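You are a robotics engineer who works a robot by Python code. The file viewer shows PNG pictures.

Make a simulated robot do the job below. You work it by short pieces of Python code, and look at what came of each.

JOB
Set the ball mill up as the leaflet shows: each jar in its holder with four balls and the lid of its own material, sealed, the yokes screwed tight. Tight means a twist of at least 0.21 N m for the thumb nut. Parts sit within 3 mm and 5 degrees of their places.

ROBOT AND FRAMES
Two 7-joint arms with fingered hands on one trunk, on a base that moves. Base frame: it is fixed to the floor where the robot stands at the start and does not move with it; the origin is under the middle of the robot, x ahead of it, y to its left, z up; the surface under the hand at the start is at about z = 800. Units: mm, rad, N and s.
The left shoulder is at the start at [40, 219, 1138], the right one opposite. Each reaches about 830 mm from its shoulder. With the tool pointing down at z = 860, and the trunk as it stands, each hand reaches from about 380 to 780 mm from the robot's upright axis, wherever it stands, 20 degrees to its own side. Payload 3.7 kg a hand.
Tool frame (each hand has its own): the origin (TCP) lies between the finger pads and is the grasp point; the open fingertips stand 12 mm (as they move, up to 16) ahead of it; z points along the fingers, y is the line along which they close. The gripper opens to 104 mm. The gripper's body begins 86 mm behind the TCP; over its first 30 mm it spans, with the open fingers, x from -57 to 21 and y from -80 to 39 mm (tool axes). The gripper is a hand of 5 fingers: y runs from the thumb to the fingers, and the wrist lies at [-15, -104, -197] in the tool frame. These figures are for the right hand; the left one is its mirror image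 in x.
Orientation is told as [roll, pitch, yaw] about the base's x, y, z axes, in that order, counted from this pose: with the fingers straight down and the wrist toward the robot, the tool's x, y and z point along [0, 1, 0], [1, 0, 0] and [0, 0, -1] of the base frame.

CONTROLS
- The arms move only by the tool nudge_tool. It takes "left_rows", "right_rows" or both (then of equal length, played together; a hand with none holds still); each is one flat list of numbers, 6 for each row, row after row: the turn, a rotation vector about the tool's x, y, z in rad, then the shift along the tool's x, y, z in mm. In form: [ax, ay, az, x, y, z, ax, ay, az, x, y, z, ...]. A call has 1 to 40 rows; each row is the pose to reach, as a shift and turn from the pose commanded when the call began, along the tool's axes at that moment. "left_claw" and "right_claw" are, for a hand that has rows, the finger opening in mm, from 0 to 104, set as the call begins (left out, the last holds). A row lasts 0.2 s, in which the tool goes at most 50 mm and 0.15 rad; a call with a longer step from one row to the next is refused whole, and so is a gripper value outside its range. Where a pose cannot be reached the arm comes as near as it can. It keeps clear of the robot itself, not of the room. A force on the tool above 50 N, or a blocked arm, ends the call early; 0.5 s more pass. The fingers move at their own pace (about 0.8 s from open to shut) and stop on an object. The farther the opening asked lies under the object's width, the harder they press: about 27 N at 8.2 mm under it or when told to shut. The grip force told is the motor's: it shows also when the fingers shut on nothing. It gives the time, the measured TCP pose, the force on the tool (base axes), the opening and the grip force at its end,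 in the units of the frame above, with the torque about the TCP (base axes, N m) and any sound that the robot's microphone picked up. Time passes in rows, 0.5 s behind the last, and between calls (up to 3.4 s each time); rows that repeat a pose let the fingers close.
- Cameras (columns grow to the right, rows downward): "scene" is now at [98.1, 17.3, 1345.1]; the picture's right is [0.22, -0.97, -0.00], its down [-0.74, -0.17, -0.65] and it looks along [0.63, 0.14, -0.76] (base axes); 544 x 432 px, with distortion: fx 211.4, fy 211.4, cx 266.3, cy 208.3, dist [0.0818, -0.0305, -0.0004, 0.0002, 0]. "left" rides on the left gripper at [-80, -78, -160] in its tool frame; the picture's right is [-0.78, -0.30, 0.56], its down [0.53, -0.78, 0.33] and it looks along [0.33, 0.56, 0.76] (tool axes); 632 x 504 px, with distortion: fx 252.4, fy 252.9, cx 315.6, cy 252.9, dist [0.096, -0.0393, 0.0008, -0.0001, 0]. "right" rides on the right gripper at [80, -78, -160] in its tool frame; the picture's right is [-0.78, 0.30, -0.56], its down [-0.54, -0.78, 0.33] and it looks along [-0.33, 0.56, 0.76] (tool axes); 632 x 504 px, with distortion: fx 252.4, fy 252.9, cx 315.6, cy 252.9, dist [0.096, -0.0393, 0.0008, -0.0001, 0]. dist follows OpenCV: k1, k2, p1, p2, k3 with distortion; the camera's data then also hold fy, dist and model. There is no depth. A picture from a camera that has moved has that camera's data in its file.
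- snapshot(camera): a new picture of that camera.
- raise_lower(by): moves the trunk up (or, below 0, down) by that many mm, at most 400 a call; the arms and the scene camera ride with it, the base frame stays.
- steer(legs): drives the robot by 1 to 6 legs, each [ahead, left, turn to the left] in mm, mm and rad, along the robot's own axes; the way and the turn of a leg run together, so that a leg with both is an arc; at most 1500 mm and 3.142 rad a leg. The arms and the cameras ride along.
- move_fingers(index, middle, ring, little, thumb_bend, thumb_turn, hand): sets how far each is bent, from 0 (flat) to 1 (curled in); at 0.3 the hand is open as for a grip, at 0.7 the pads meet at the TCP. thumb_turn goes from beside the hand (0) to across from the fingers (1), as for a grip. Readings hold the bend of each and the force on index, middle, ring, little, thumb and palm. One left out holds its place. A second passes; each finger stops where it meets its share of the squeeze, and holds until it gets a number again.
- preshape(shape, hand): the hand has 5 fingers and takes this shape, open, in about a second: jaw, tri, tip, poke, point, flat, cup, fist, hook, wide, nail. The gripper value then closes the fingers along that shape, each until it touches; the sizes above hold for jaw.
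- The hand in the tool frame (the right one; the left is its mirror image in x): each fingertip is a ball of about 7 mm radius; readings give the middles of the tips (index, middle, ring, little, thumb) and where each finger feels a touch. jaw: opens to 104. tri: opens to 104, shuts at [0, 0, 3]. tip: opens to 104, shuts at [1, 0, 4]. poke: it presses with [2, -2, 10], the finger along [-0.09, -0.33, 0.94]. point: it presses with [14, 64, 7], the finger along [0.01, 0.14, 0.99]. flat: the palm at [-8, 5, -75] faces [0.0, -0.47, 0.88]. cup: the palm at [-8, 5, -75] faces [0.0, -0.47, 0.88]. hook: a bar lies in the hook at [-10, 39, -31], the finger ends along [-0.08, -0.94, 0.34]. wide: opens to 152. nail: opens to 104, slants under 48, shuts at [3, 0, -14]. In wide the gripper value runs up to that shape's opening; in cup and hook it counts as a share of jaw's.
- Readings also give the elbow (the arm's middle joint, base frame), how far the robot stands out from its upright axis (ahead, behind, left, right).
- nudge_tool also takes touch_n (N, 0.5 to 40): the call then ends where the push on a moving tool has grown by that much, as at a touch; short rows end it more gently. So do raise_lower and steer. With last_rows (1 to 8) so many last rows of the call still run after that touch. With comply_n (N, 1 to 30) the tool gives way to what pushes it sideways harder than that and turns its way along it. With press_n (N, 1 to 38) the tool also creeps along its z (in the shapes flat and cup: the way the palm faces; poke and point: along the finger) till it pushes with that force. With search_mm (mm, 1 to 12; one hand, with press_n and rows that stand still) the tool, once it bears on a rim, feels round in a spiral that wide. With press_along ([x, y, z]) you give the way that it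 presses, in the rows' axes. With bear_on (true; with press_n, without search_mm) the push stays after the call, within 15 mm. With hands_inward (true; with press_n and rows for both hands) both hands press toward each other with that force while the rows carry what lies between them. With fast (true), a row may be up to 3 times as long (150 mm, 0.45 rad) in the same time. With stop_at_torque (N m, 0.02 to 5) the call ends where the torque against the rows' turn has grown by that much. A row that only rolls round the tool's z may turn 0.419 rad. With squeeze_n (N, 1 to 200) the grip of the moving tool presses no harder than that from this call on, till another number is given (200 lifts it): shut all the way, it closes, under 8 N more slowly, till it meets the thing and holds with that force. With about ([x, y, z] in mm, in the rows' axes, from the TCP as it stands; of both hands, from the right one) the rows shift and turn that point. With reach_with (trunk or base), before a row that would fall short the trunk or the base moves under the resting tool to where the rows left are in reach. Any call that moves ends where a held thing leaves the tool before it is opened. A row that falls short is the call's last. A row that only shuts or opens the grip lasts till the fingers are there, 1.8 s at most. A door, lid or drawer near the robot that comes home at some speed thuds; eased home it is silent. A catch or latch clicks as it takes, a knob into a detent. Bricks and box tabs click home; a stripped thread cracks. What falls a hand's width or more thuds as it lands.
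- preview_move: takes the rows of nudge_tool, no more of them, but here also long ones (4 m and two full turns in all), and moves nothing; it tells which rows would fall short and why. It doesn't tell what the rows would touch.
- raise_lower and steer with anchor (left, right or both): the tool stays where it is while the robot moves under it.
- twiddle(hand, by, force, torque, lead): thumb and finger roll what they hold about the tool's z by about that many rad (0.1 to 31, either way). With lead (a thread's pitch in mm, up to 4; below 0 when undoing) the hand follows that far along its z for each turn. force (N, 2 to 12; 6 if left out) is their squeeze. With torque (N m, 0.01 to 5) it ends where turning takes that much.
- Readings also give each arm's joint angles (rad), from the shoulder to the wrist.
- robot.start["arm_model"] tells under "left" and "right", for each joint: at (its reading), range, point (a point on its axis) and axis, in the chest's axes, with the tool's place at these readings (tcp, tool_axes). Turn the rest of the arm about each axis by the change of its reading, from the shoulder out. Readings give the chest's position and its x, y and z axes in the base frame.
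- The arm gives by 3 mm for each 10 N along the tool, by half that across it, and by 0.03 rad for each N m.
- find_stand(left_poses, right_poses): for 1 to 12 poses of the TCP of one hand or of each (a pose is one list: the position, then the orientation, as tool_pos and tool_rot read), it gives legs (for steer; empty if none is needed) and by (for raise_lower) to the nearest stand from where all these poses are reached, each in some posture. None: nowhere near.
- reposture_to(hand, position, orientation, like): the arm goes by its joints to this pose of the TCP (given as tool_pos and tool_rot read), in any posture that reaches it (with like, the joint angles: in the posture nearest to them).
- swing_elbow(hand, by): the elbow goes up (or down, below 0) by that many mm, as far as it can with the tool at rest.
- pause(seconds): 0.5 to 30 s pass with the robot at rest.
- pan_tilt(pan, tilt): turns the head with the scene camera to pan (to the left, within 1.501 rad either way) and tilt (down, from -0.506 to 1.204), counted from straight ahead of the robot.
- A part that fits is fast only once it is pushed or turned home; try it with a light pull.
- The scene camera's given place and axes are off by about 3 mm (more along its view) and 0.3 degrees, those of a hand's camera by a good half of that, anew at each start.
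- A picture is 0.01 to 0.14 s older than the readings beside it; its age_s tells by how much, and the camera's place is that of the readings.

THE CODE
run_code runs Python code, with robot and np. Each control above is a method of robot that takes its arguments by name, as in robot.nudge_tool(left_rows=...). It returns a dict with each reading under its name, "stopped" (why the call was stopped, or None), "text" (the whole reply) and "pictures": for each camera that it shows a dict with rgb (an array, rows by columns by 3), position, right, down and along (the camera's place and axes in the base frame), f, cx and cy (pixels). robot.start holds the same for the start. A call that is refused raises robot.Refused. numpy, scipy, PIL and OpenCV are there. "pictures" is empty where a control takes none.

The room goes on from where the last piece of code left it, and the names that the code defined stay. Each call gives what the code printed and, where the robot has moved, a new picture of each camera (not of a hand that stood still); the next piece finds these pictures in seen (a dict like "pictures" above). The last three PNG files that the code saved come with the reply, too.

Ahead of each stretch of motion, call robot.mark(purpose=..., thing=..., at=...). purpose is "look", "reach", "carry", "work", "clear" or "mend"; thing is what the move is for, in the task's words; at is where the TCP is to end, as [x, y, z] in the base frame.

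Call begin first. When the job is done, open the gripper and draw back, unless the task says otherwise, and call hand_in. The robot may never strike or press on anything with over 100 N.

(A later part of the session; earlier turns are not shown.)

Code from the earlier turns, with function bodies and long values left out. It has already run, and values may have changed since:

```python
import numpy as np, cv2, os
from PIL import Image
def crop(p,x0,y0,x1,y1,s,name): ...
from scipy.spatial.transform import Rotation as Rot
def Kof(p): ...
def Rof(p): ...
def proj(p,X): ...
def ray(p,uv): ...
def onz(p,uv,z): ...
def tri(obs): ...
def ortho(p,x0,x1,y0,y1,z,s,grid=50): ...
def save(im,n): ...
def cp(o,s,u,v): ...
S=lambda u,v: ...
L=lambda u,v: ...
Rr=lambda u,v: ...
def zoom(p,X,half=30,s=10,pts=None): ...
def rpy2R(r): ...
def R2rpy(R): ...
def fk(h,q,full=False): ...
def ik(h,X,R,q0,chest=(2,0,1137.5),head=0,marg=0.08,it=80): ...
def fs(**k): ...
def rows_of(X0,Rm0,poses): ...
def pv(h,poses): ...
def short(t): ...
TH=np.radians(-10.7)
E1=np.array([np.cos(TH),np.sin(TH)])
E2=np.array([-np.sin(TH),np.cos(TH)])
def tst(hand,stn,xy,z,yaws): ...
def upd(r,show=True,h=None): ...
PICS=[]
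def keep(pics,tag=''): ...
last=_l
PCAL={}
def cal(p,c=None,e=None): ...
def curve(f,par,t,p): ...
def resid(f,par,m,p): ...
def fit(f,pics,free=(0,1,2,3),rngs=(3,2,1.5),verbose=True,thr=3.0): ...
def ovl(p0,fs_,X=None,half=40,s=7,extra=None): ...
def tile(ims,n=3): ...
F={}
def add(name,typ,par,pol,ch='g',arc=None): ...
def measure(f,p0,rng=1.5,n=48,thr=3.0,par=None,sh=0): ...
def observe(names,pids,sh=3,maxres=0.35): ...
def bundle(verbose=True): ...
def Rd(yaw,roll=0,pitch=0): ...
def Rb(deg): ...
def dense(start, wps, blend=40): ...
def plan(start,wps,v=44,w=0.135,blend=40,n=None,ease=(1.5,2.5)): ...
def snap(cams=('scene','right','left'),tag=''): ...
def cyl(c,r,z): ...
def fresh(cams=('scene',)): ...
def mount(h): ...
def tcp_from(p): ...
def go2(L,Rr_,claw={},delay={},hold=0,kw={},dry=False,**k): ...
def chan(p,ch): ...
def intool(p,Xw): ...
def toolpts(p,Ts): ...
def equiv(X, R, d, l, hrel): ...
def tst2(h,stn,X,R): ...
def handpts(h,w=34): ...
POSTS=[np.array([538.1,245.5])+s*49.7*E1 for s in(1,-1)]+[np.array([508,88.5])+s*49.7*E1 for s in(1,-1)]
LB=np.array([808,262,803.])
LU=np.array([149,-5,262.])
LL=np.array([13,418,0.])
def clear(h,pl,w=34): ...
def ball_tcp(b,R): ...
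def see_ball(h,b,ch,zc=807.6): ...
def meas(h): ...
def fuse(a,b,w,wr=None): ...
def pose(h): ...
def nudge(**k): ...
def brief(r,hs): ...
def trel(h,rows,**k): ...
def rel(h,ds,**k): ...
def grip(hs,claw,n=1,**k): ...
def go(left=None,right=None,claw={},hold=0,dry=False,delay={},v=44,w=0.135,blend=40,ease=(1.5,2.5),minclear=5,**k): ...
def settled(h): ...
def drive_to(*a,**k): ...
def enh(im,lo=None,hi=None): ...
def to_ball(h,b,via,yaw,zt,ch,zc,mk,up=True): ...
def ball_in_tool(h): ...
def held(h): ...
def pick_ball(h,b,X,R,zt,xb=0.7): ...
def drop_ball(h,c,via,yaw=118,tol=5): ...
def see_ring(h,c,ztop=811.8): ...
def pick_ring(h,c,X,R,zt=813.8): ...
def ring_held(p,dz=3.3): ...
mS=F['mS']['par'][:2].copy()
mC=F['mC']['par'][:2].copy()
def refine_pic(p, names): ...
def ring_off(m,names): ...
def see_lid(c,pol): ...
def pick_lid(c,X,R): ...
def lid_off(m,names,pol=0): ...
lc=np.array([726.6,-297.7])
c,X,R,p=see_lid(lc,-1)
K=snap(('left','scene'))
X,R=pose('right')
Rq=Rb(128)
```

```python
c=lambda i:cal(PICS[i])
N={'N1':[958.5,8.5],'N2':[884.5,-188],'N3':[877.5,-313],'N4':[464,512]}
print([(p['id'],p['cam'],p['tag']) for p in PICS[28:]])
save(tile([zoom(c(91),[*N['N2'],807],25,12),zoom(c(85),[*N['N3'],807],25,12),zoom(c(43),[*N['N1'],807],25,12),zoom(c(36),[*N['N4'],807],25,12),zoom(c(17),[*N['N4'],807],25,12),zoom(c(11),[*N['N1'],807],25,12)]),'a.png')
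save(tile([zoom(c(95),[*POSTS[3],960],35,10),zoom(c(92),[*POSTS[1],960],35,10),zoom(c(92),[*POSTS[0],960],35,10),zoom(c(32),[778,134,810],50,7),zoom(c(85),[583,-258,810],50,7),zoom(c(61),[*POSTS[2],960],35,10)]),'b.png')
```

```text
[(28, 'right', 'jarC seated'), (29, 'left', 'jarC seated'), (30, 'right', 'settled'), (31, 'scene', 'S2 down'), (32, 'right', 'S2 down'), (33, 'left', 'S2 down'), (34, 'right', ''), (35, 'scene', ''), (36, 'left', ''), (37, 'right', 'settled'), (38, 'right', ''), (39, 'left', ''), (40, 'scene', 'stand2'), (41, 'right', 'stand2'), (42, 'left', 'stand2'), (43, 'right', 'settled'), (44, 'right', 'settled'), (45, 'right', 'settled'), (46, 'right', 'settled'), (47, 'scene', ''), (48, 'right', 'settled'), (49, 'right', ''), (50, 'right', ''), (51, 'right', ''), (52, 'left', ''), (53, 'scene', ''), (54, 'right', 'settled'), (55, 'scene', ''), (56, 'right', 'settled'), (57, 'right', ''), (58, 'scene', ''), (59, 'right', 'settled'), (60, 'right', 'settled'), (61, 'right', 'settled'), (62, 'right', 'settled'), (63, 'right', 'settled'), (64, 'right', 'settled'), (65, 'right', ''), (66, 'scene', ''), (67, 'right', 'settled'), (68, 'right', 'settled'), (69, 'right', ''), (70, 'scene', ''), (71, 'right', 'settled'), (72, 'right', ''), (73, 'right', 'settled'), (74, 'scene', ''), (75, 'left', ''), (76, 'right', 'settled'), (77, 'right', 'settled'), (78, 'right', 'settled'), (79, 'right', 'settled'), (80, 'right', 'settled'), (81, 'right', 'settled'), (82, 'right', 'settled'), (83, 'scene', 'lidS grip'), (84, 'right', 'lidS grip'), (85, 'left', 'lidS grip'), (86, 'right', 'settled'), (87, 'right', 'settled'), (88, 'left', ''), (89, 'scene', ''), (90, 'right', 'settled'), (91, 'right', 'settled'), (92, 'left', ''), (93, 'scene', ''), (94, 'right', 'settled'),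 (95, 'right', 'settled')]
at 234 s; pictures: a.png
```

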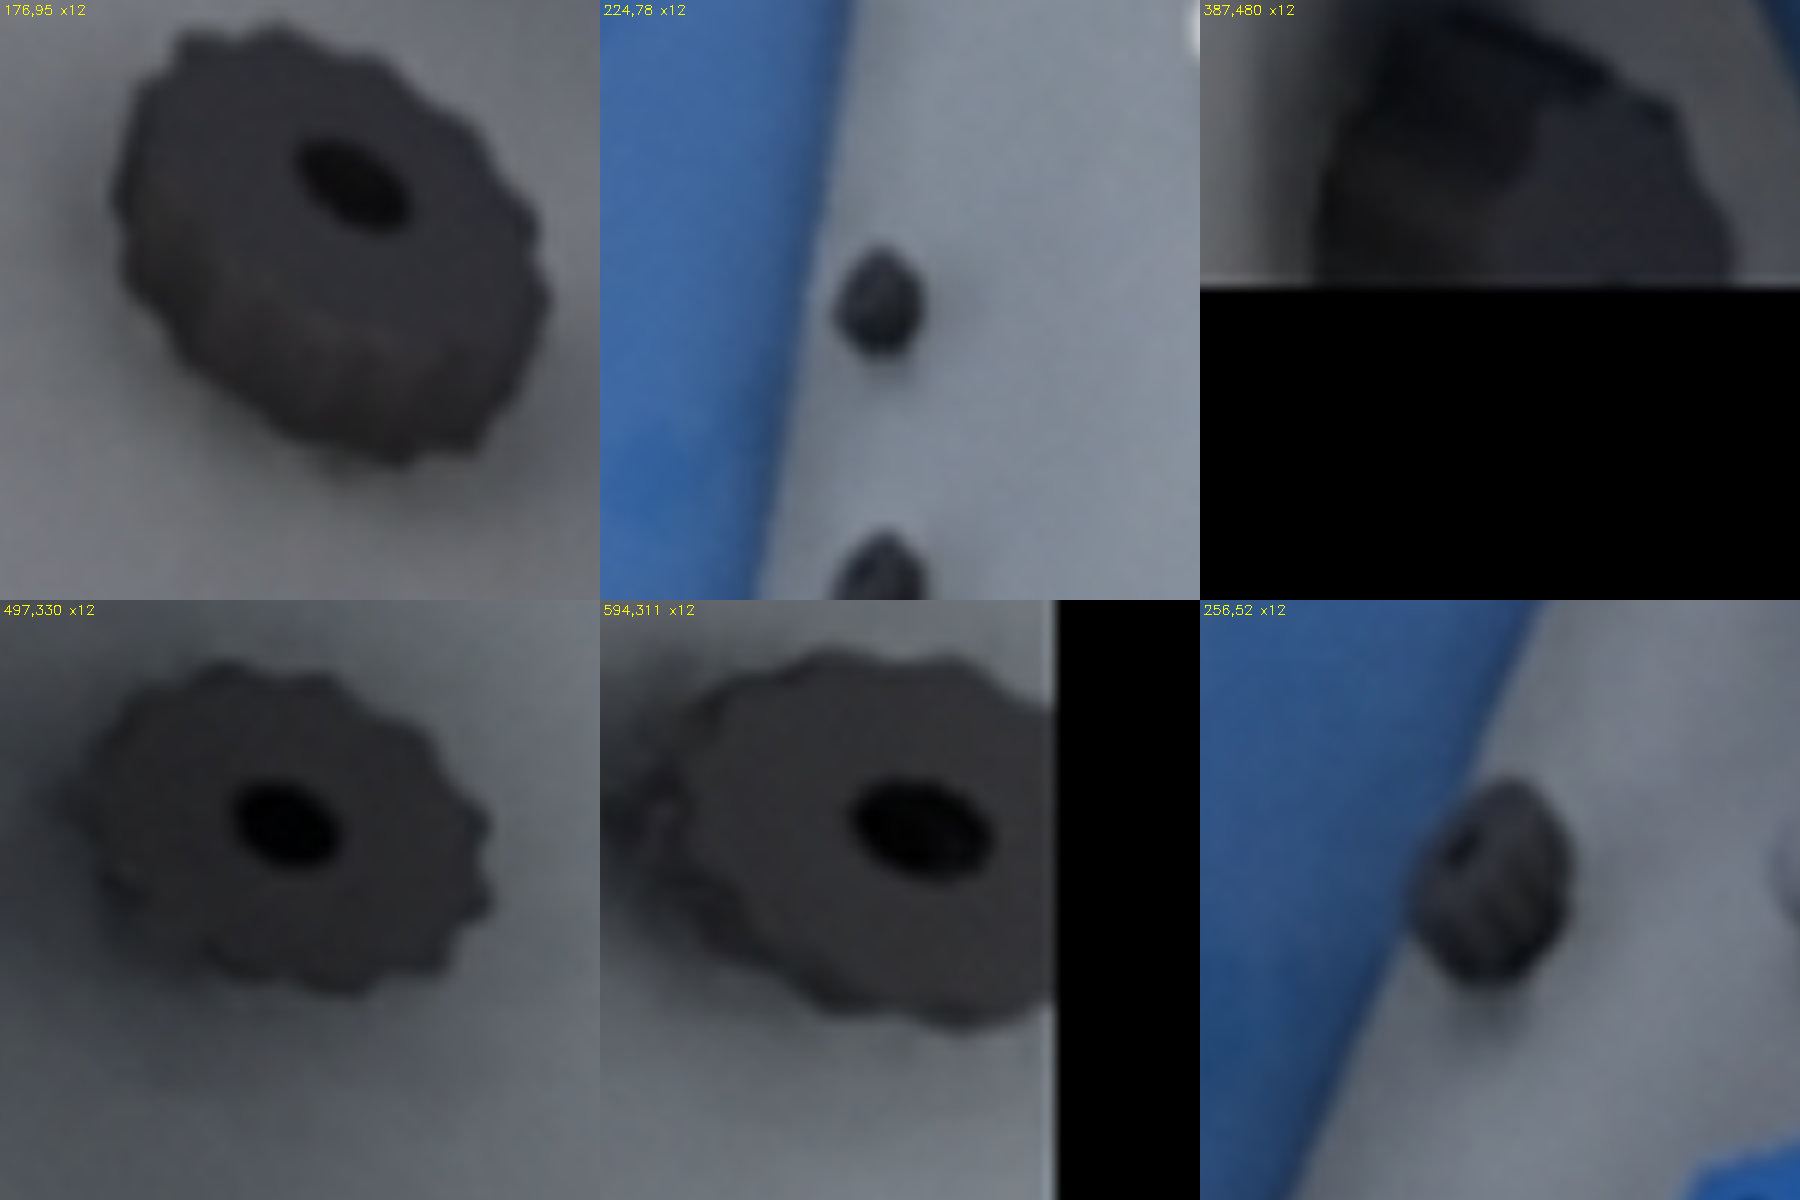

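```python
save(tile([zoom(c(95),[*POSTS[3],960],35,10),zoom(c(92),[*POSTS[1],960],35,10),zoom(c(92),[*POSTS[0],960],35,10),zoom(c(32),[778,134,810],50,7),zoom(c(84),[583,-258,810],50,7),zoom(c(61),[*POSTS[2],960],35,10)]),'studs.png')
for n,ids in(('N1',(1,4,7,8,10,71,78)),('N2',(1,7,10,71,72,78,91)),('N3',(1,71,72,78,81,82,84,91)),('N4',(0,6,17,36,42,16,51))):
    add(n,'circle',[*N[n],814,4.],1);fit(F[n],[PICS[i] for i in ids],free=(0,1,2),rngs=(3,2,1.5),thr=3)
    o=dict(name='  far edge',type='circle',par=np.r_[F[n]['par'][:3],15.5],pol=1,arc=(np.pi,1.4));fit(o,[PICS[i] for i in ids],free=(3,))
    print(F[n]['par'][:2]@E1,F[n]['par'][:2]@E2)
save(tile([ovl(PICS[i],[F[n],cyl(F[n]['par'],15.5,F[n]['par'][2]),cyl(F[n]['par'],15.5,800.5)],half=25,s=12) for i,n in((91,'N2'),(84,'N3'),(71,'N1'),(36,'N4'),(10,'N2'),(11,'N1'))]),'nuts.png')
```

```text
N1 [958.82   7.91 816.23   4.  ] [(1, 48, 0.11), (4, 32, 0.12), (7, 48, 0.35), (8, 48, 0.39), (10, 48, 0.15), (71, 43, 0.37), (78, 46, 0.77)]
  far edge [958.82   7.91 816.23  13.23] [(1, 48, 0.19), (4, 48, 0.2), (7, 48, 0.11), (8, 48, 0.29), (71, 48, 0.11), (78, 38, 0.65)]
940.6802038104565 185.7950389585663
N2 [ 885.71 -188.7   818.26    4.  ] [(1, 39, 0.31), (10, 48, 0.24), (71, 39, 0.74), (72, 30, 1.09), (78, 28, 0.27), (91, 48, 0.19)]
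  far edge [ 885.71 -188.7   818.26   13.04] [(1, 48, 0.25), (10, 48, 0.18), (71, 48, 1.01), (91, 47, 0.33)]
905.3457528921969 -20.975733084976888
N3 [ 934.1  -337.45  799.99    4.  ] [(1, 35, 0.54), (71, 47, 0.34), (72, 45, 0.73), (78, 22, 0.14), (81, 27, 0.56), (82, 28, 0.7), (84, 38, 0.37), (91, 36, 0.53)]
  far edge [ 934.1  -337.45  799.99   14.21] [(1, 33, 0.25), (71, 45, 0.16), (72, 48, 0.27)]
980.5141377902095 -158.1539156146904
N4 [461.58 507.16 815.22   4.  ] [(0, 33, 0.2), (6, 48, 0.21), (17, 48, 0.2), (36, 35, 0.71), (42, 34, 0.94), (16, 48, 0.34), (51, 48, 0.28)]
  far edge [461.58 507.16 815.22  13.8 ] [(0, 48, 0.11), (6, 48, 0.17), (36, 34, 0.73), (42, 27, 0.84), (16, 48, 0.67), (51, 48, 0.27)]
359.39267809424837 584.0376731891396
at 234 s; pictures: nuts.png
```

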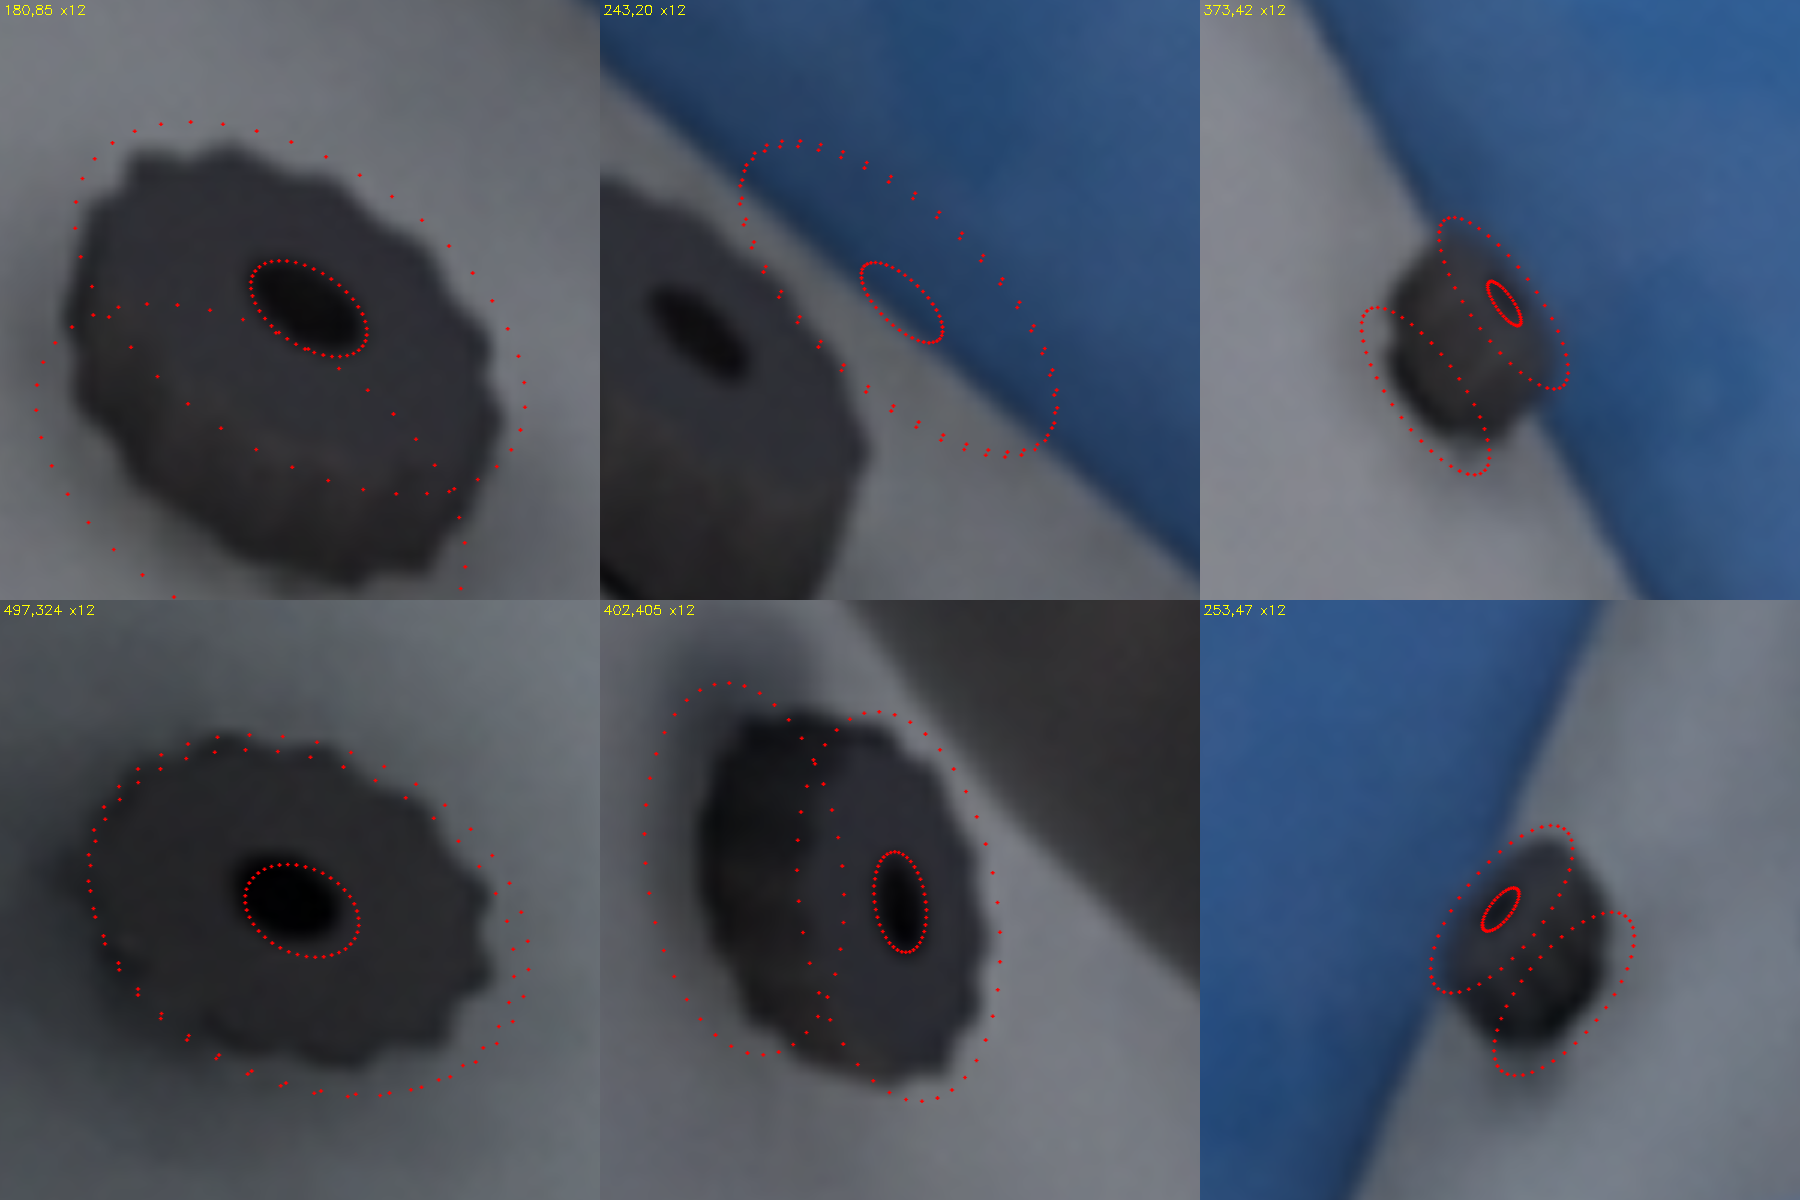

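```python
save(tile([zoom(c(95),[*POSTS[3],960],30,10),zoom(c(92),[*POSTS[1],960],30,10),zoom(c(92),[*POSTS[0],960],30,10),zoom(c(32),[778,134,810],50,6),zoom(c(84),[583,-258,810],50,6),zoom(c(61),[*POSTS[2],960],30,10)]),'studs.png')
add('N3','circle',[*onz(c(91),[318.5,177.7],816.5),3.5],1);fit(F['N3'],[PICS[i] for i in(1,72,84,91)],free=(0,1),rngs=(2,1.5));print(F['N3']['par'][:2]@E1,F['N3']['par'][:2]@E2)
# wall foot: blue edge points
def wall_pts(i,rows):
    im=PICS[i]['rgb'].astype(float);bl=im[...,2]-im[...,0];out=[]
    for v in rows:
        s=bl[v]>25
        u=next((u for u in range(5,600) if s[u:u+12].all()),None)
        if u: out.append(onz(c(i),[u-.5,v],800.5))
    out=np.array(out);return np.c_[out[:,:2]@E1,out[:,:2]@E2]
print(wall_pts(59,range(20,230,30)).T);print(wall_pts(32,range(20,200,30)).T);print(wall_pts(91,range(10,190,30)).T)
```

```text
N3 [ 883.5  -315.07  816.5     3.5 ] [(1, 36, 0.69), (72, 32, 0.81), (84, 33, 0.62), (91, 48, 0.12)]
926.633767330544 -145.55161859111456
[[979.42 979.53 978.88 979.03 979.21 978.52 978.7 ]
 [533.7  506.08 478.41 449.45 418.6  385.78 349.84]]
[[977.7  977.82 976.92 977.3  976.37 976.52]
 [447.36 416.68 385.12 351.9  317.11 279.89]]
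[[ 977.94  978.26  977.46  976.93  977.47  977.59]
 [  76.45   40.58    2.66  -40.    -90.18 -149.04]]
at 234 s; pictures: studs.png
```

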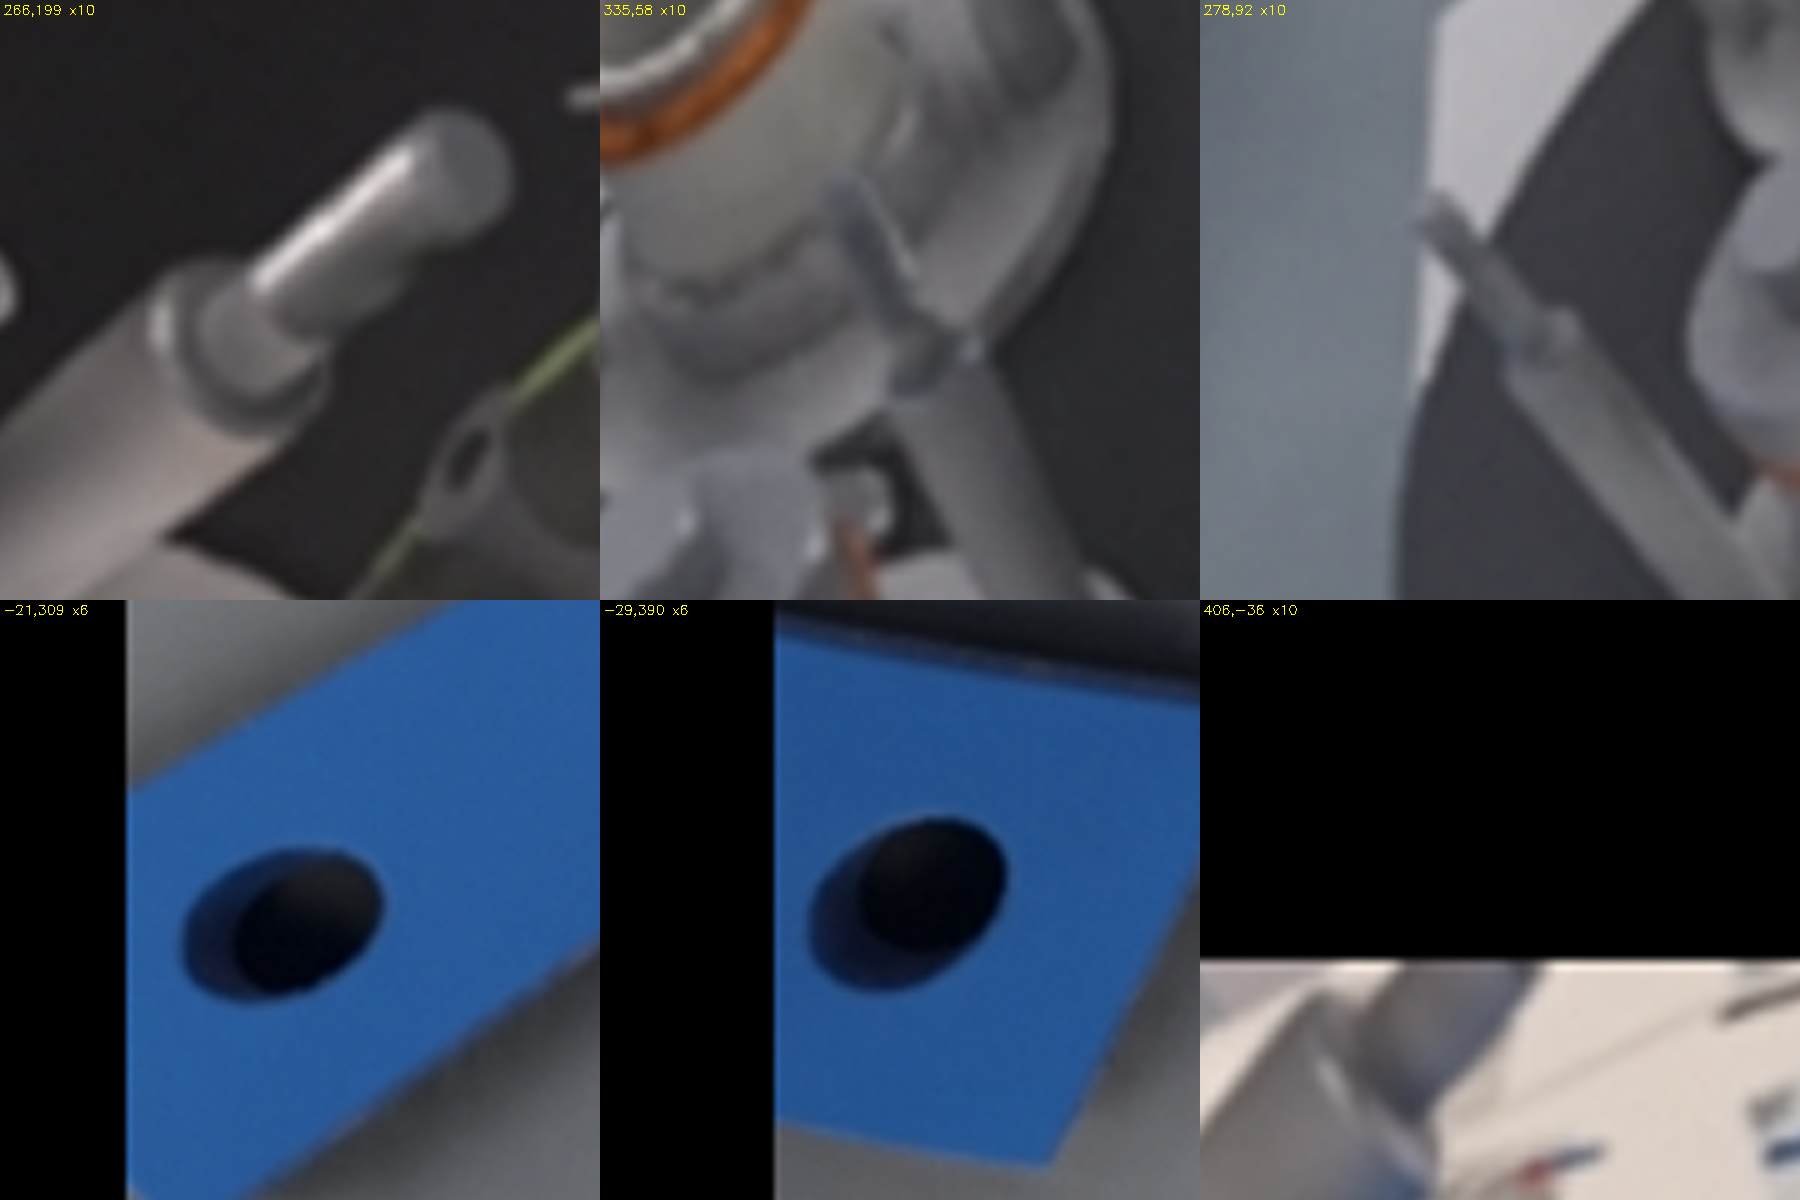

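```python
for i in(4,):pass
for i in(51,57,65,69,76,77,79,80,86,87,90,94,95):
    if i not in PCAL: refine_pic(PICS[i],['plS','plC','hub'])
cand={0:(2,6,35,36,47,4,65,69),1:(51,57,73,76,77,86,87,2),2:(2,4,6,35,47,36,65,46),3:(65,69,79,80,94,95,6,26)}
for k in range(4):
    save(tile([ovl(PICS[i],[cyl(POSTS[k],4,977),cyl(POSTS[k],7,949)],X=[*POSTS[k],968],half=22,s=10) for i in cand[k]],4),f'p{k}.png')
a=np.vstack([np.array(Image.open(f'p{k}.png')) for k in(0,1)]);b_=np.vstack([np.array(Image.open(f'p{k}.png')) for k in(2,3)])
for k in range(4):os.remove(f'p{k}.png')
save(a,'a.png');save(b_,'b.png')
```

```text
at 234 s; pictures: a.png, b.png
```

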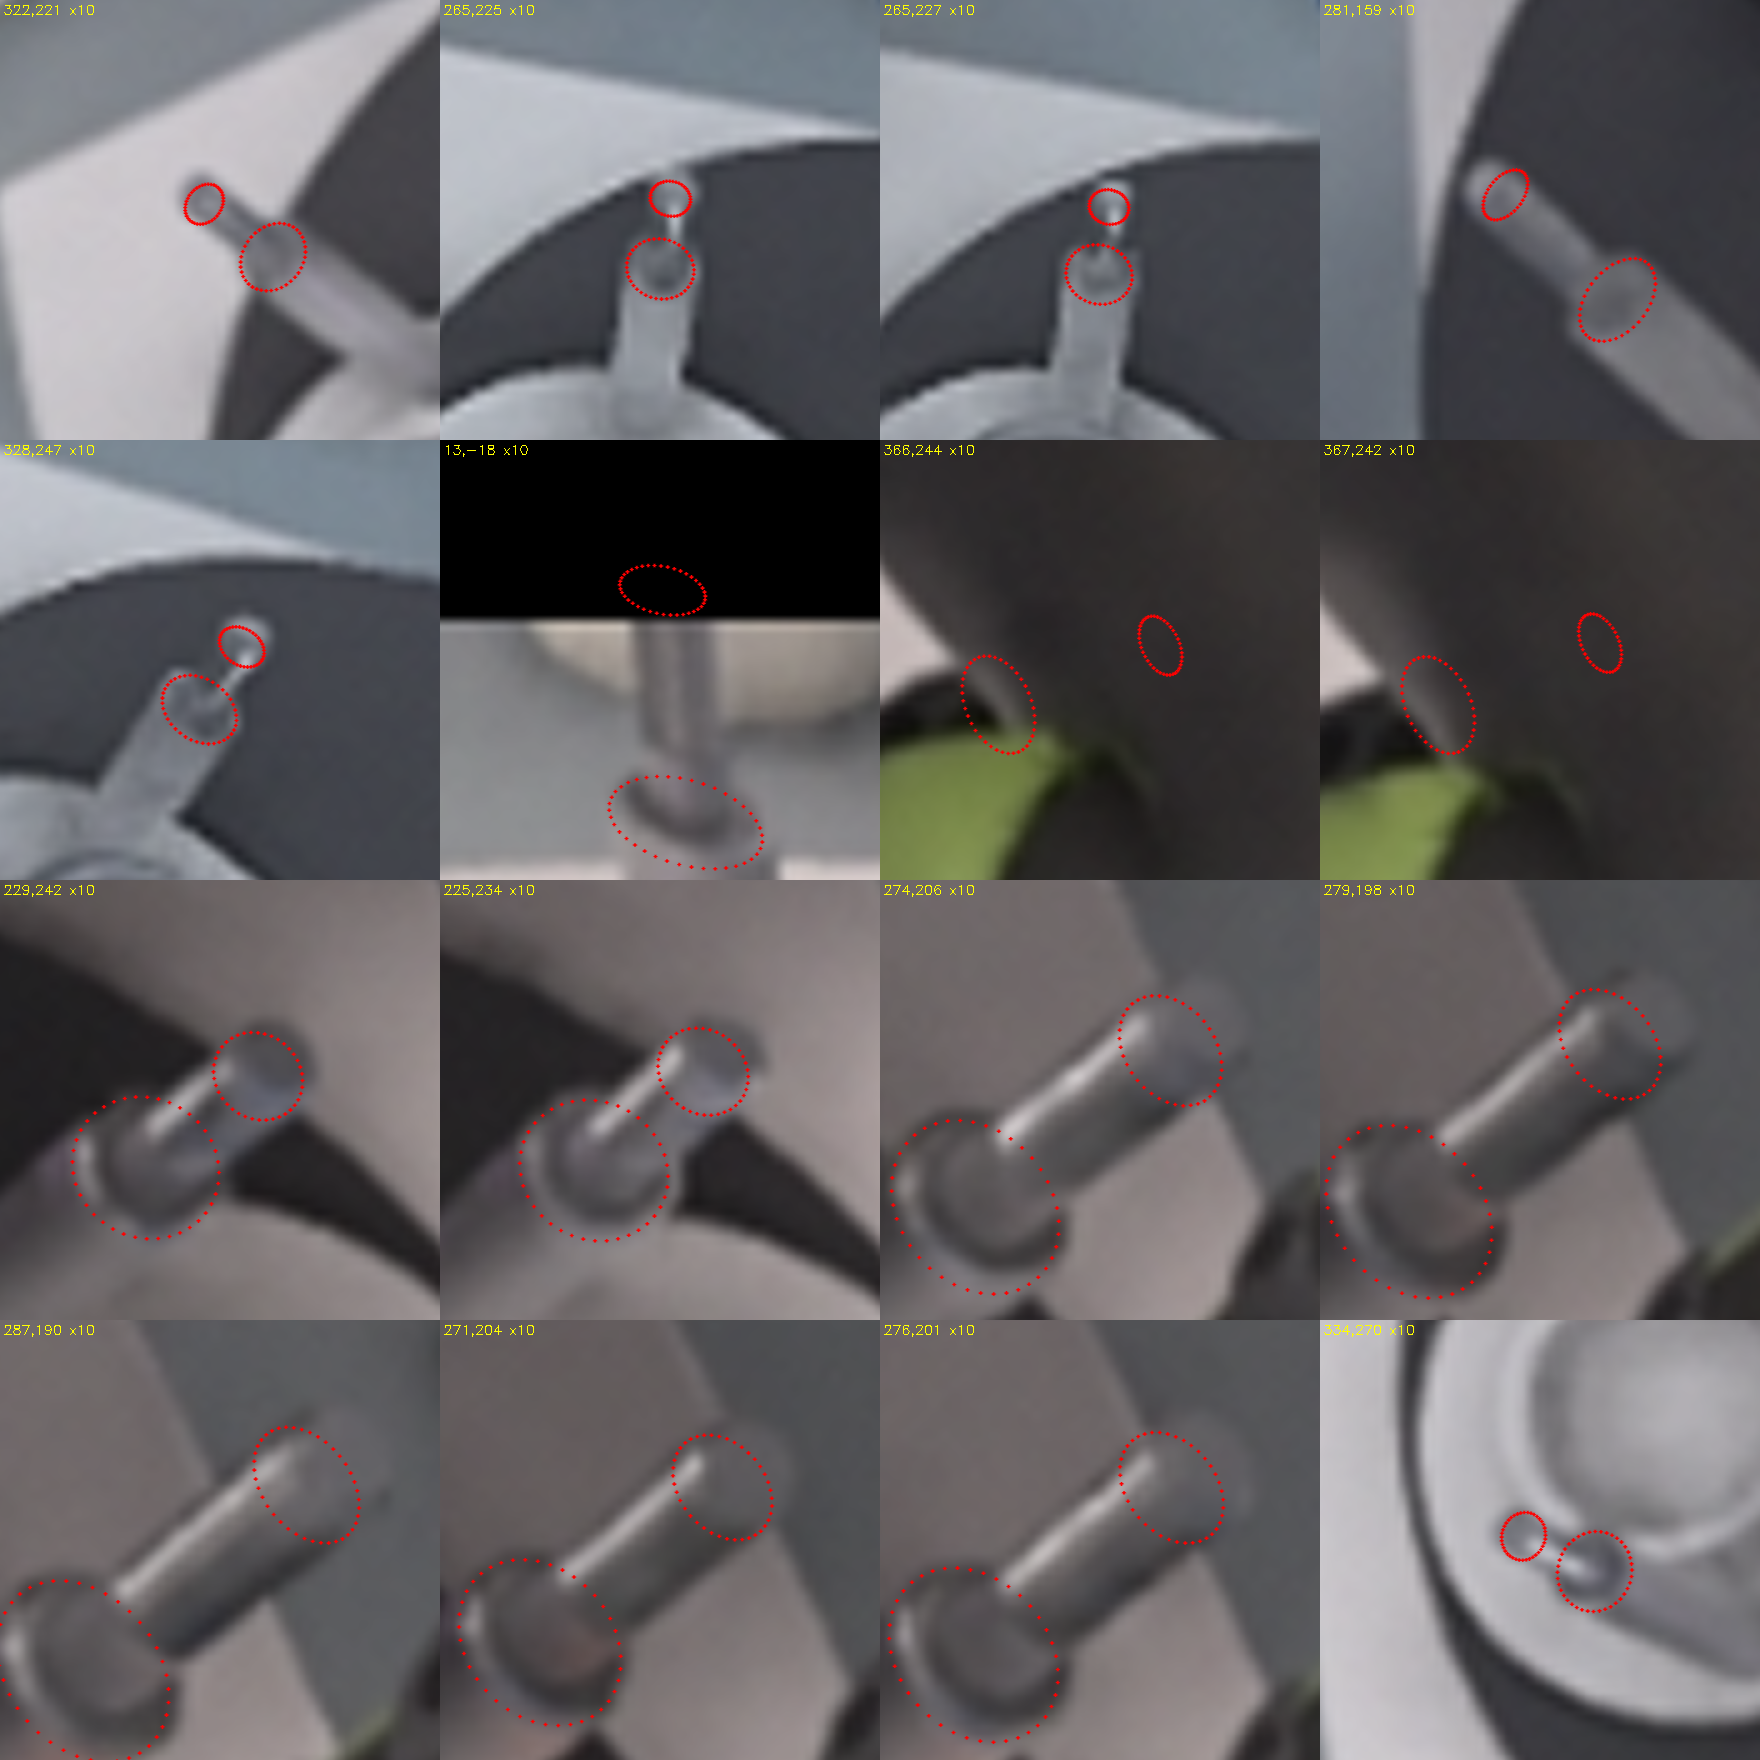

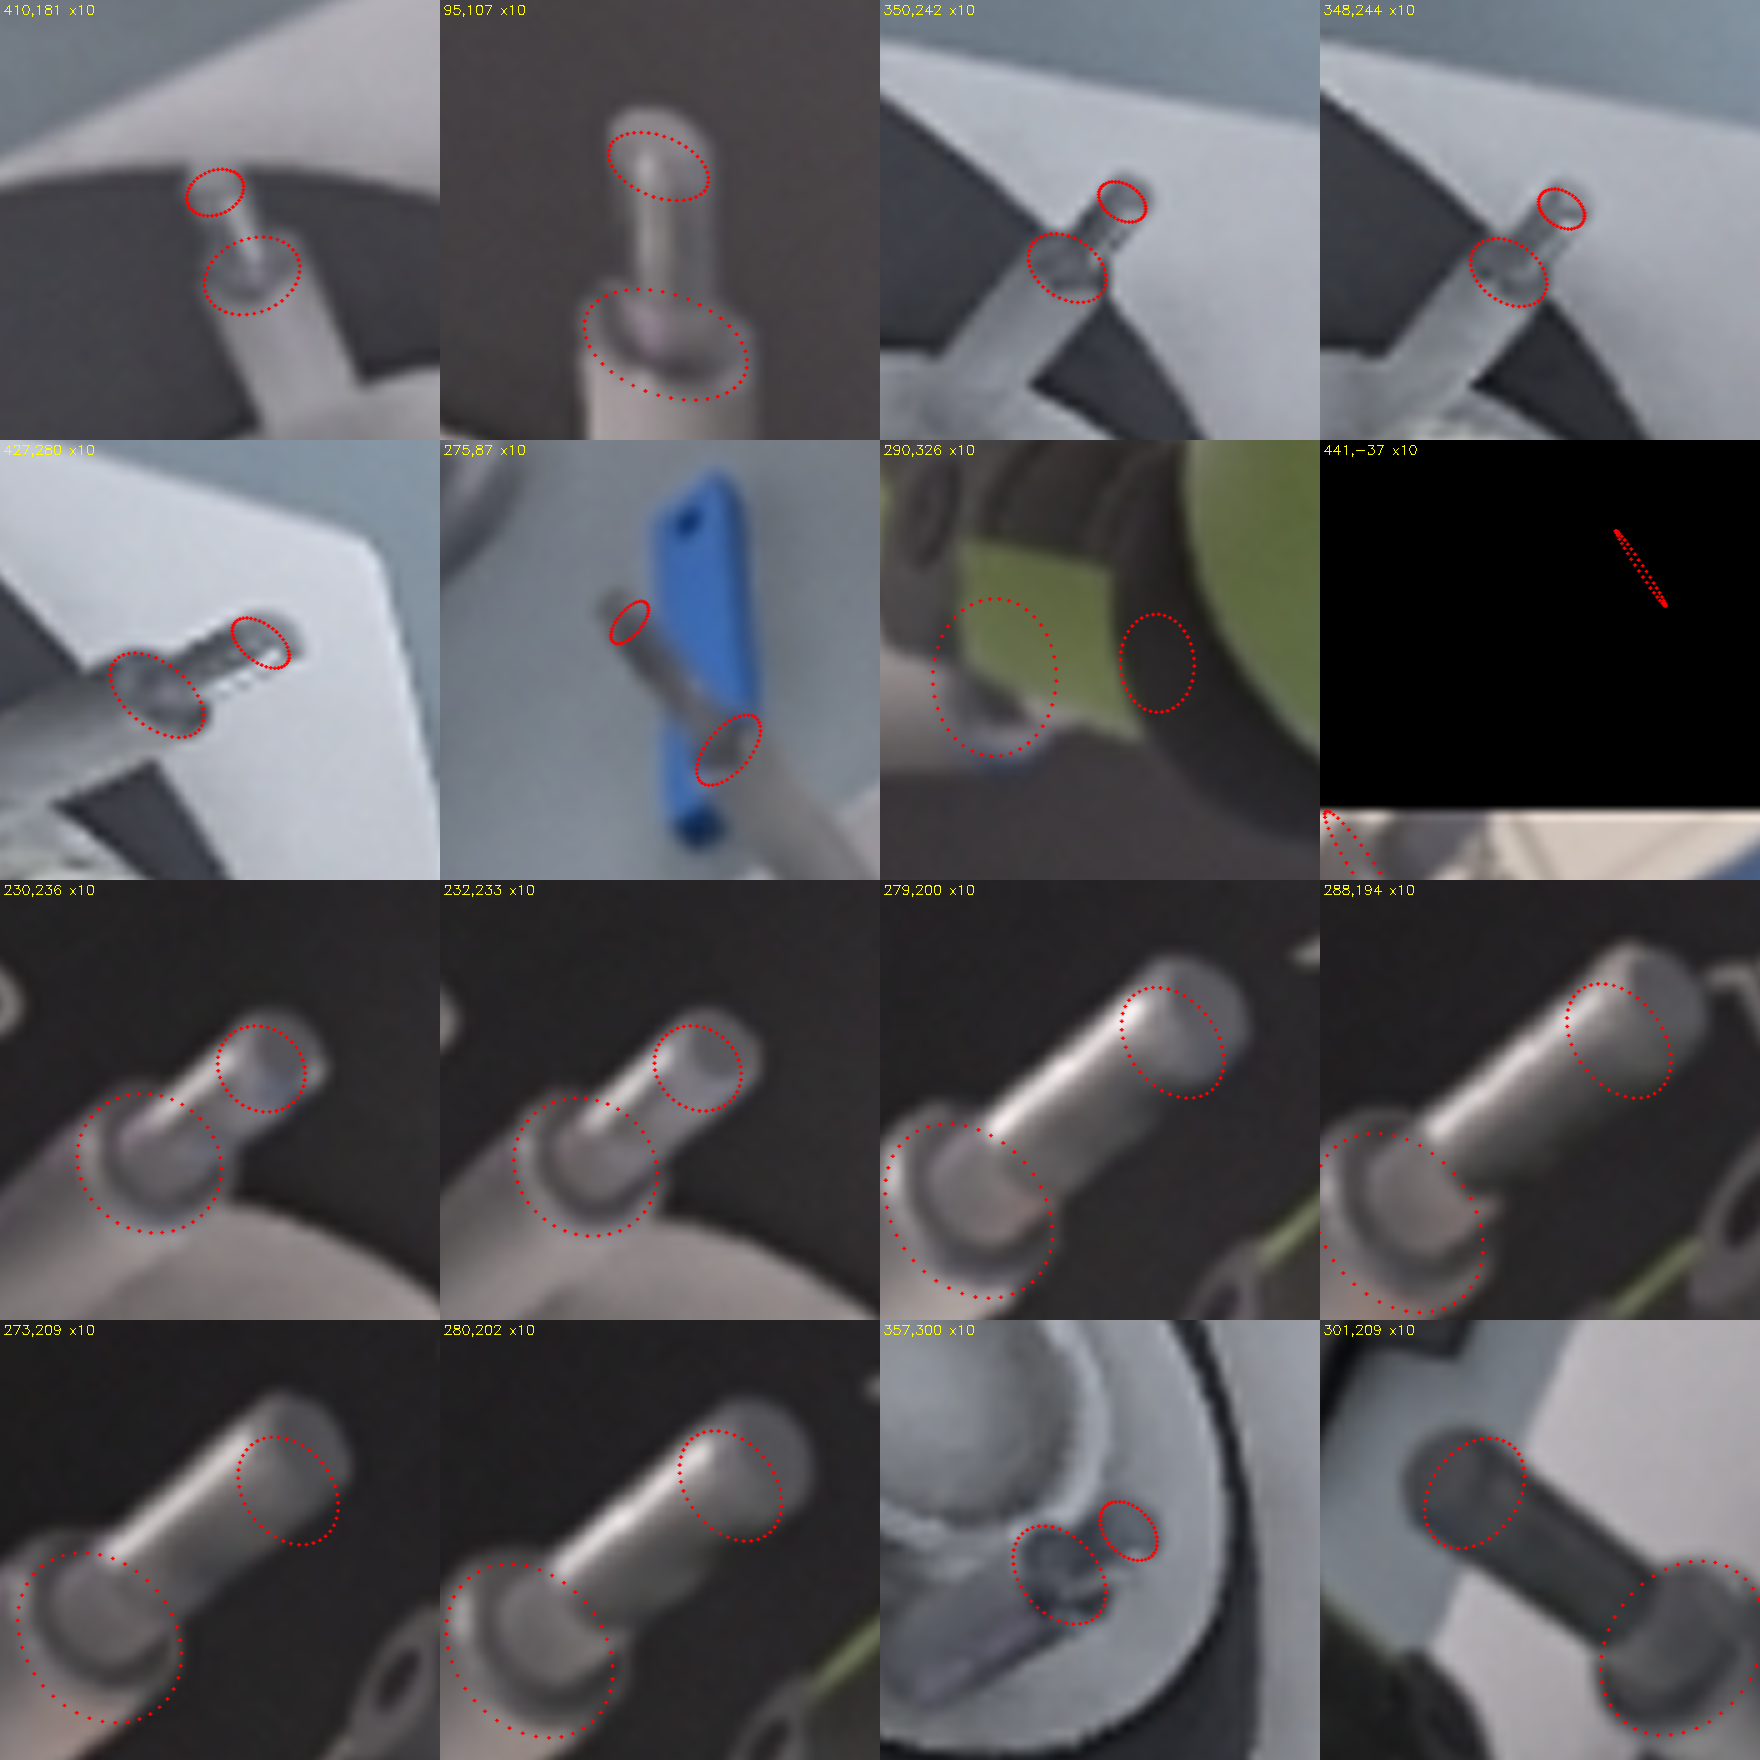

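```python
use_={0:((6,35,36,47),(2,)),1:((),(51,57)),2:((4,),(6,35,47)),3:((65,69,79,80,94,95),(26,))}
for k in range(4):
    add(f'st{k}','circle',[*POSTS[k],980,4.],0,arc=(np.pi,1.7))
    ids=use_[k][0]+use_[k][1]
    fit(F[f'st{k}'],[PICS[i] for i in ids],free=(0,1,2) if k in(0,3,2) else (0,1),rngs=(2,1.5,1))
    add(f'sh{k}','circle',[*POSTS[k],949.5,7.],0,arc=(np.pi,1.7))
print(POSTS)
```

```text
st0 [587.69 235.7  979.67   4.  ] [(6, 37, 0.35), (35, 29, 0.17), (36, 48, 0.14), (47, 48, 0.1), (2, 48, 0.15)]
st1 [489.36 254.92 980.     4.  ] [(51, 45, 0.13), (57, 38, 0.19)]
st2 [556.96  79.14 980.25   4.  ] [(4, 48, 0.1), (6, 48, 0.2), (35, 48, 0.1), (47, 48, 0.1)]
st3 [458.91  98.13 980.34   4.  ] [(65, 48, 0.29), (69, 48, 0.2), (79, 45, 0.31), (80, 41, 0.59), (94, 19, 0.4), (95, 48, 0.12), (26, 30, 0.26)]
[array([586.94, 236.27]), array([489.26, 254.73]), array([556.84,  79.27]), array([459.16,  97.73])]
at 234 s; pictures: none, as the robot has not moved
```

```python
ST=[F[f'st{k}']['par'][:2].copy() for k in range(4)];POSTS=ST
yS=(ST[0]+ST[1])/2;yC=(ST[2]+ST[3])/2
def wdist(h,stn,X,R):
    s=1 if h=='left' else -1;a=TH+np.radians(stn[2])
    sh=np.r_[stn[0]*E1+stn[1]*E2,1150]+Rot.from_euler('z',a).as_matrix()@[40,s*219,0]
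    return round(np.linalg.norm(np.array(X)+R@[s*15,-104,-197]-sh))
Y1=(F['Y1n']['par'][:2]+F['Y1f']['par'][:2])/2;Y2=(F['Y2l']['par'][:2]+F['Y2r']['par'][:2])/2
n1,n2,n3,n4=[F[n]['par'][:2].copy() for n in('N1','N2','N3','N4')]
jobs=[('Y1','right',[*Y1,812],Rb(90)),('Y2','right',[*Y2,812],Rb(0)),('yS','right',[*yS,960],Rb(90)),('yC','right',[*yC,960],Rb(90)),
('N1','right',[*n1,814],Rb(30)),('N2','right',[*n2,814],Rb(0)),('N3','right',[*n3,814],Rb(0)),('N4','left',[*n4,814],Rb(-90))]+\
[(f'st{k}_{y}','right',[*ST[k],985],Rb(y)) for k in range(4) for y in(60,90,120)]+[(f'Lst{k}_{y}','left',[*ST[k],985],Rb(y)) for k in(0,1) for y in(-60,-90,-120)]
for stn in((200,190,7),(205,170,7),(215,160,5)):
    print(stn,[(n,wdist(h,stn,X,R)) for n,h,X,R in jobs])
stn=(203,175,7)
for n,h,X,R in jobs[:7]+jobs[8:20]:
    Xe,Re=equiv(X,R,*stn);X0,R0_=pose(h)
    Xm,Rm=equiv([*(640*E1+100*E2),1030],Rb(70),*stn)
    r=pv(h,[([*X0[:2],1030],R0_),(Xm,Rm),([*Xe[:2],Xe[2]+50],Re),(Xe,Re)]);print(n,short(r['text']),end='; ')
```

```text
(200, 190, 7) [('Y1', 589), ('Y2', 301), ('yS', 348), ('yC', 252), ('N1', 624), ('N2', 553), ('N3', 590), ('N4', 348), ('st0_60', 352), ('st0_90', 385), ('st0_120', 436), ('st1_60', 297), ('st1_90', 319), ('st1_120', 366), ('st2_60', 253), ('st2_90', 300), ('st2_120', 354), ('st3_60', 169), ('st3_90', 210), ('st3_120', 263), ('Lst0_-60', 285), ('Lst0_-90', 339), ('Lst0_-120', 387), ('Lst1_-60', 186), ('Lst1_-90', 240), ('Lst1_-120', 288)]
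(205, 170, 7) [('Y1', 591), ('Y2', 292), ('yS', 360), ('yC', 256), ('N1', 625), ('N2', 548), ('N3', 581), ('N4', 362), ('st0_60', 364), ('st0_90', 395), ('st0_120', 446), ('st1_60', 313), ('st1_90', 333), ('st1_120', 379), ('st2_60', 257), ('st2_90', 303), ('st2_120', 357), ('st3_60', 179), ('st3_90', 216), ('st3_120', 269), ('Lst0_-60', 282), ('Lst0_-90', 336), ('Lst0_-120', 383), ('Lst1_-60', 185), ('Lst1_-90', 239), ('Lst1_-120', 284)]
(215, 160, 5) [('Y1', 594), ('Y2', 287), ('yS', 368), ('yC', 260), ('N1', 626), ('N2', 546), ('N3', 576), ('N4', 364), ('st0_60', 372), ('st0_90', 402), ('st0_120', 452), ('st1_60', 323), ('st1_90', 342), ('st1_120', 387), ('st2_60', 262), ('st2_90', 305), ('st2_120', 360), ('st3_60', 186), ('st3_90', 221), ('st3_120', 273), ('Lst0_-60', 267), ('Lst0_-90', 321), ('Lst0_-120', 367), ('Lst1_-60', 172), ('Lst1_-90', 224), ('Lst1_-120', 268)]
Y1 ok; Y2 ok; yS ok; yC ok; N1 stretch; N2 ok; N3 ok; st0_60 ok; st0_90 ok; st0_120 ok; st1_60 ok; st1_90 ok; st1_120 ok; st2_60 ok; st2_90 ok; st2_120 ok; st3_60 j4; st3_90 j4; st3_120 ok;
at 236 s; pictures: scene
```

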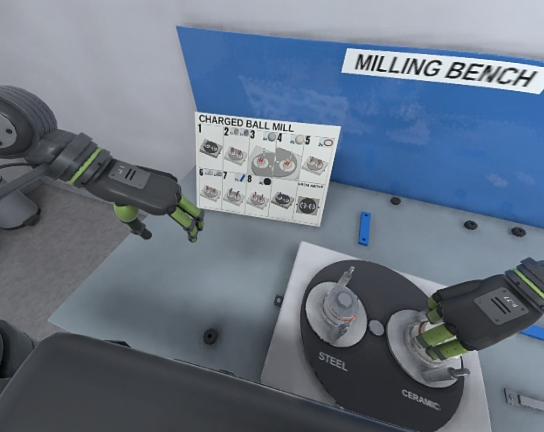

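```python
WALL=977
import inspect
def clear(h,pl,w=34):
    A=handpts(h,w);best={}
    for i,(X,R) in enumerate(pl):
        Q=X+A[:,:3]@R.T;r=A[:,3]
        u=np.clip((Q-LB)@LU/(LU@LU),0,1);v=np.clip((Q-LB)@LL/(LL@LL),0,1)
        ds={'leaf':np.linalg.norm(Q-(LB+u[:,None]*LU+v[:,None]*LL),axis=1)-r,'wall':WALL-Q[:,:2]@E1-r,
            'post':np.min([np.hypot(np.linalg.norm(Q[:,:2]-p,axis=1),np.maximum(Q[:,2]-977,0))-4-r for p in POSTS],0)}
        b=Q[:,:2]-[523.4,167];dm=np.c_[np.maximum(abs(b@E1)-160,0),np.maximum(abs(b@E2)-190,0),np.maximum(Q[:,2]-878,0)]
        ds['mill']=np.linalg.norm(dm,axis=1)-r
        for k,d in ds.items():
            if k not in best or d.min()<best[k][0]:best[k]=(round(float(d.min())),i,int(d.argmin()))
    x0,y0,h0=last['robot x, y, heading'];s=1 if h=='left' else -1
    sh=np.array(last['chest position'])+Rot.from_euler('z',h0).as_matrix()@[38,s*219,0]
    wd=[np.linalg.norm(X+R@[s*15,-104,-197]-sh) for X,R in pl];best['wrist']=(round(min(wd)),round(max(wd)))
    return best
robot.mark(purpose='clear',thing='ceramic lid',at=[*mC,1012])
grip(['right'],72)
X,R=pose('right')
robot.mark(purpose='reach',thing='yoke',at=[*Y2,812])
go(right=[([*X[:2],1015],R,25),([660,10,1005],Rb(45))],claw={})
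r=drive_to(206,176,np.radians(7))
```

```text
t=237.2 | right [507.2, 86.1, 935.9] [0.002, 0.001, 2.049] F[-0.3, 0.2, -0.2] T[0.01, 0.0, 0.01] w=73.0 g=0.1 ff=[0.0, 0.0, 0.1, 0.1, 0.1, 0.1] 
rows 15 {'right': {'leaf': (287, 14, 2), 'wall': (270, 14, 6), 'post': (19, 0, 0), 'mill': (62, 0, 1), 'wrist': (287, 336)}} 
t=240.6 | right [660.7, 8.4, 1003.6] [0.001, 0.001, 0.598] F[-0.7, 0.0, 0.3] T[0.01, 0.01, -0.03] w=73.0 g=0.1 ff=[0.0, 0.0, 0.0, 0.0, 0.0, 0.1] 
t=242.9 stopped=None
 left: [510.4, 343.1, 1045.7] [0.001, -0.002, -1.38] F[-0.1, -0.1, 0.5] T[0.0, 0.0, 0.05] w=64.2 g=0.0 ff=[0.0, 0.0, 0.0, 0.1, 0.1, 0.0]
 right: [599.1, -220.6, 1004.7] [-0.001, 0.002, 0.589] F[-0.4, -0.2, 0.5] T[0.0, -0.03, 0.02] w=73.0 g=0.1 ff=[0.0, 0.1, 0.1, 0.0, 0.0, 0.1] 
base [232.5  134.8   -0.07] 203.42961544241473 175.62369305122604 6.861182772623484
at 243 s; pictures: scene, right, left
```

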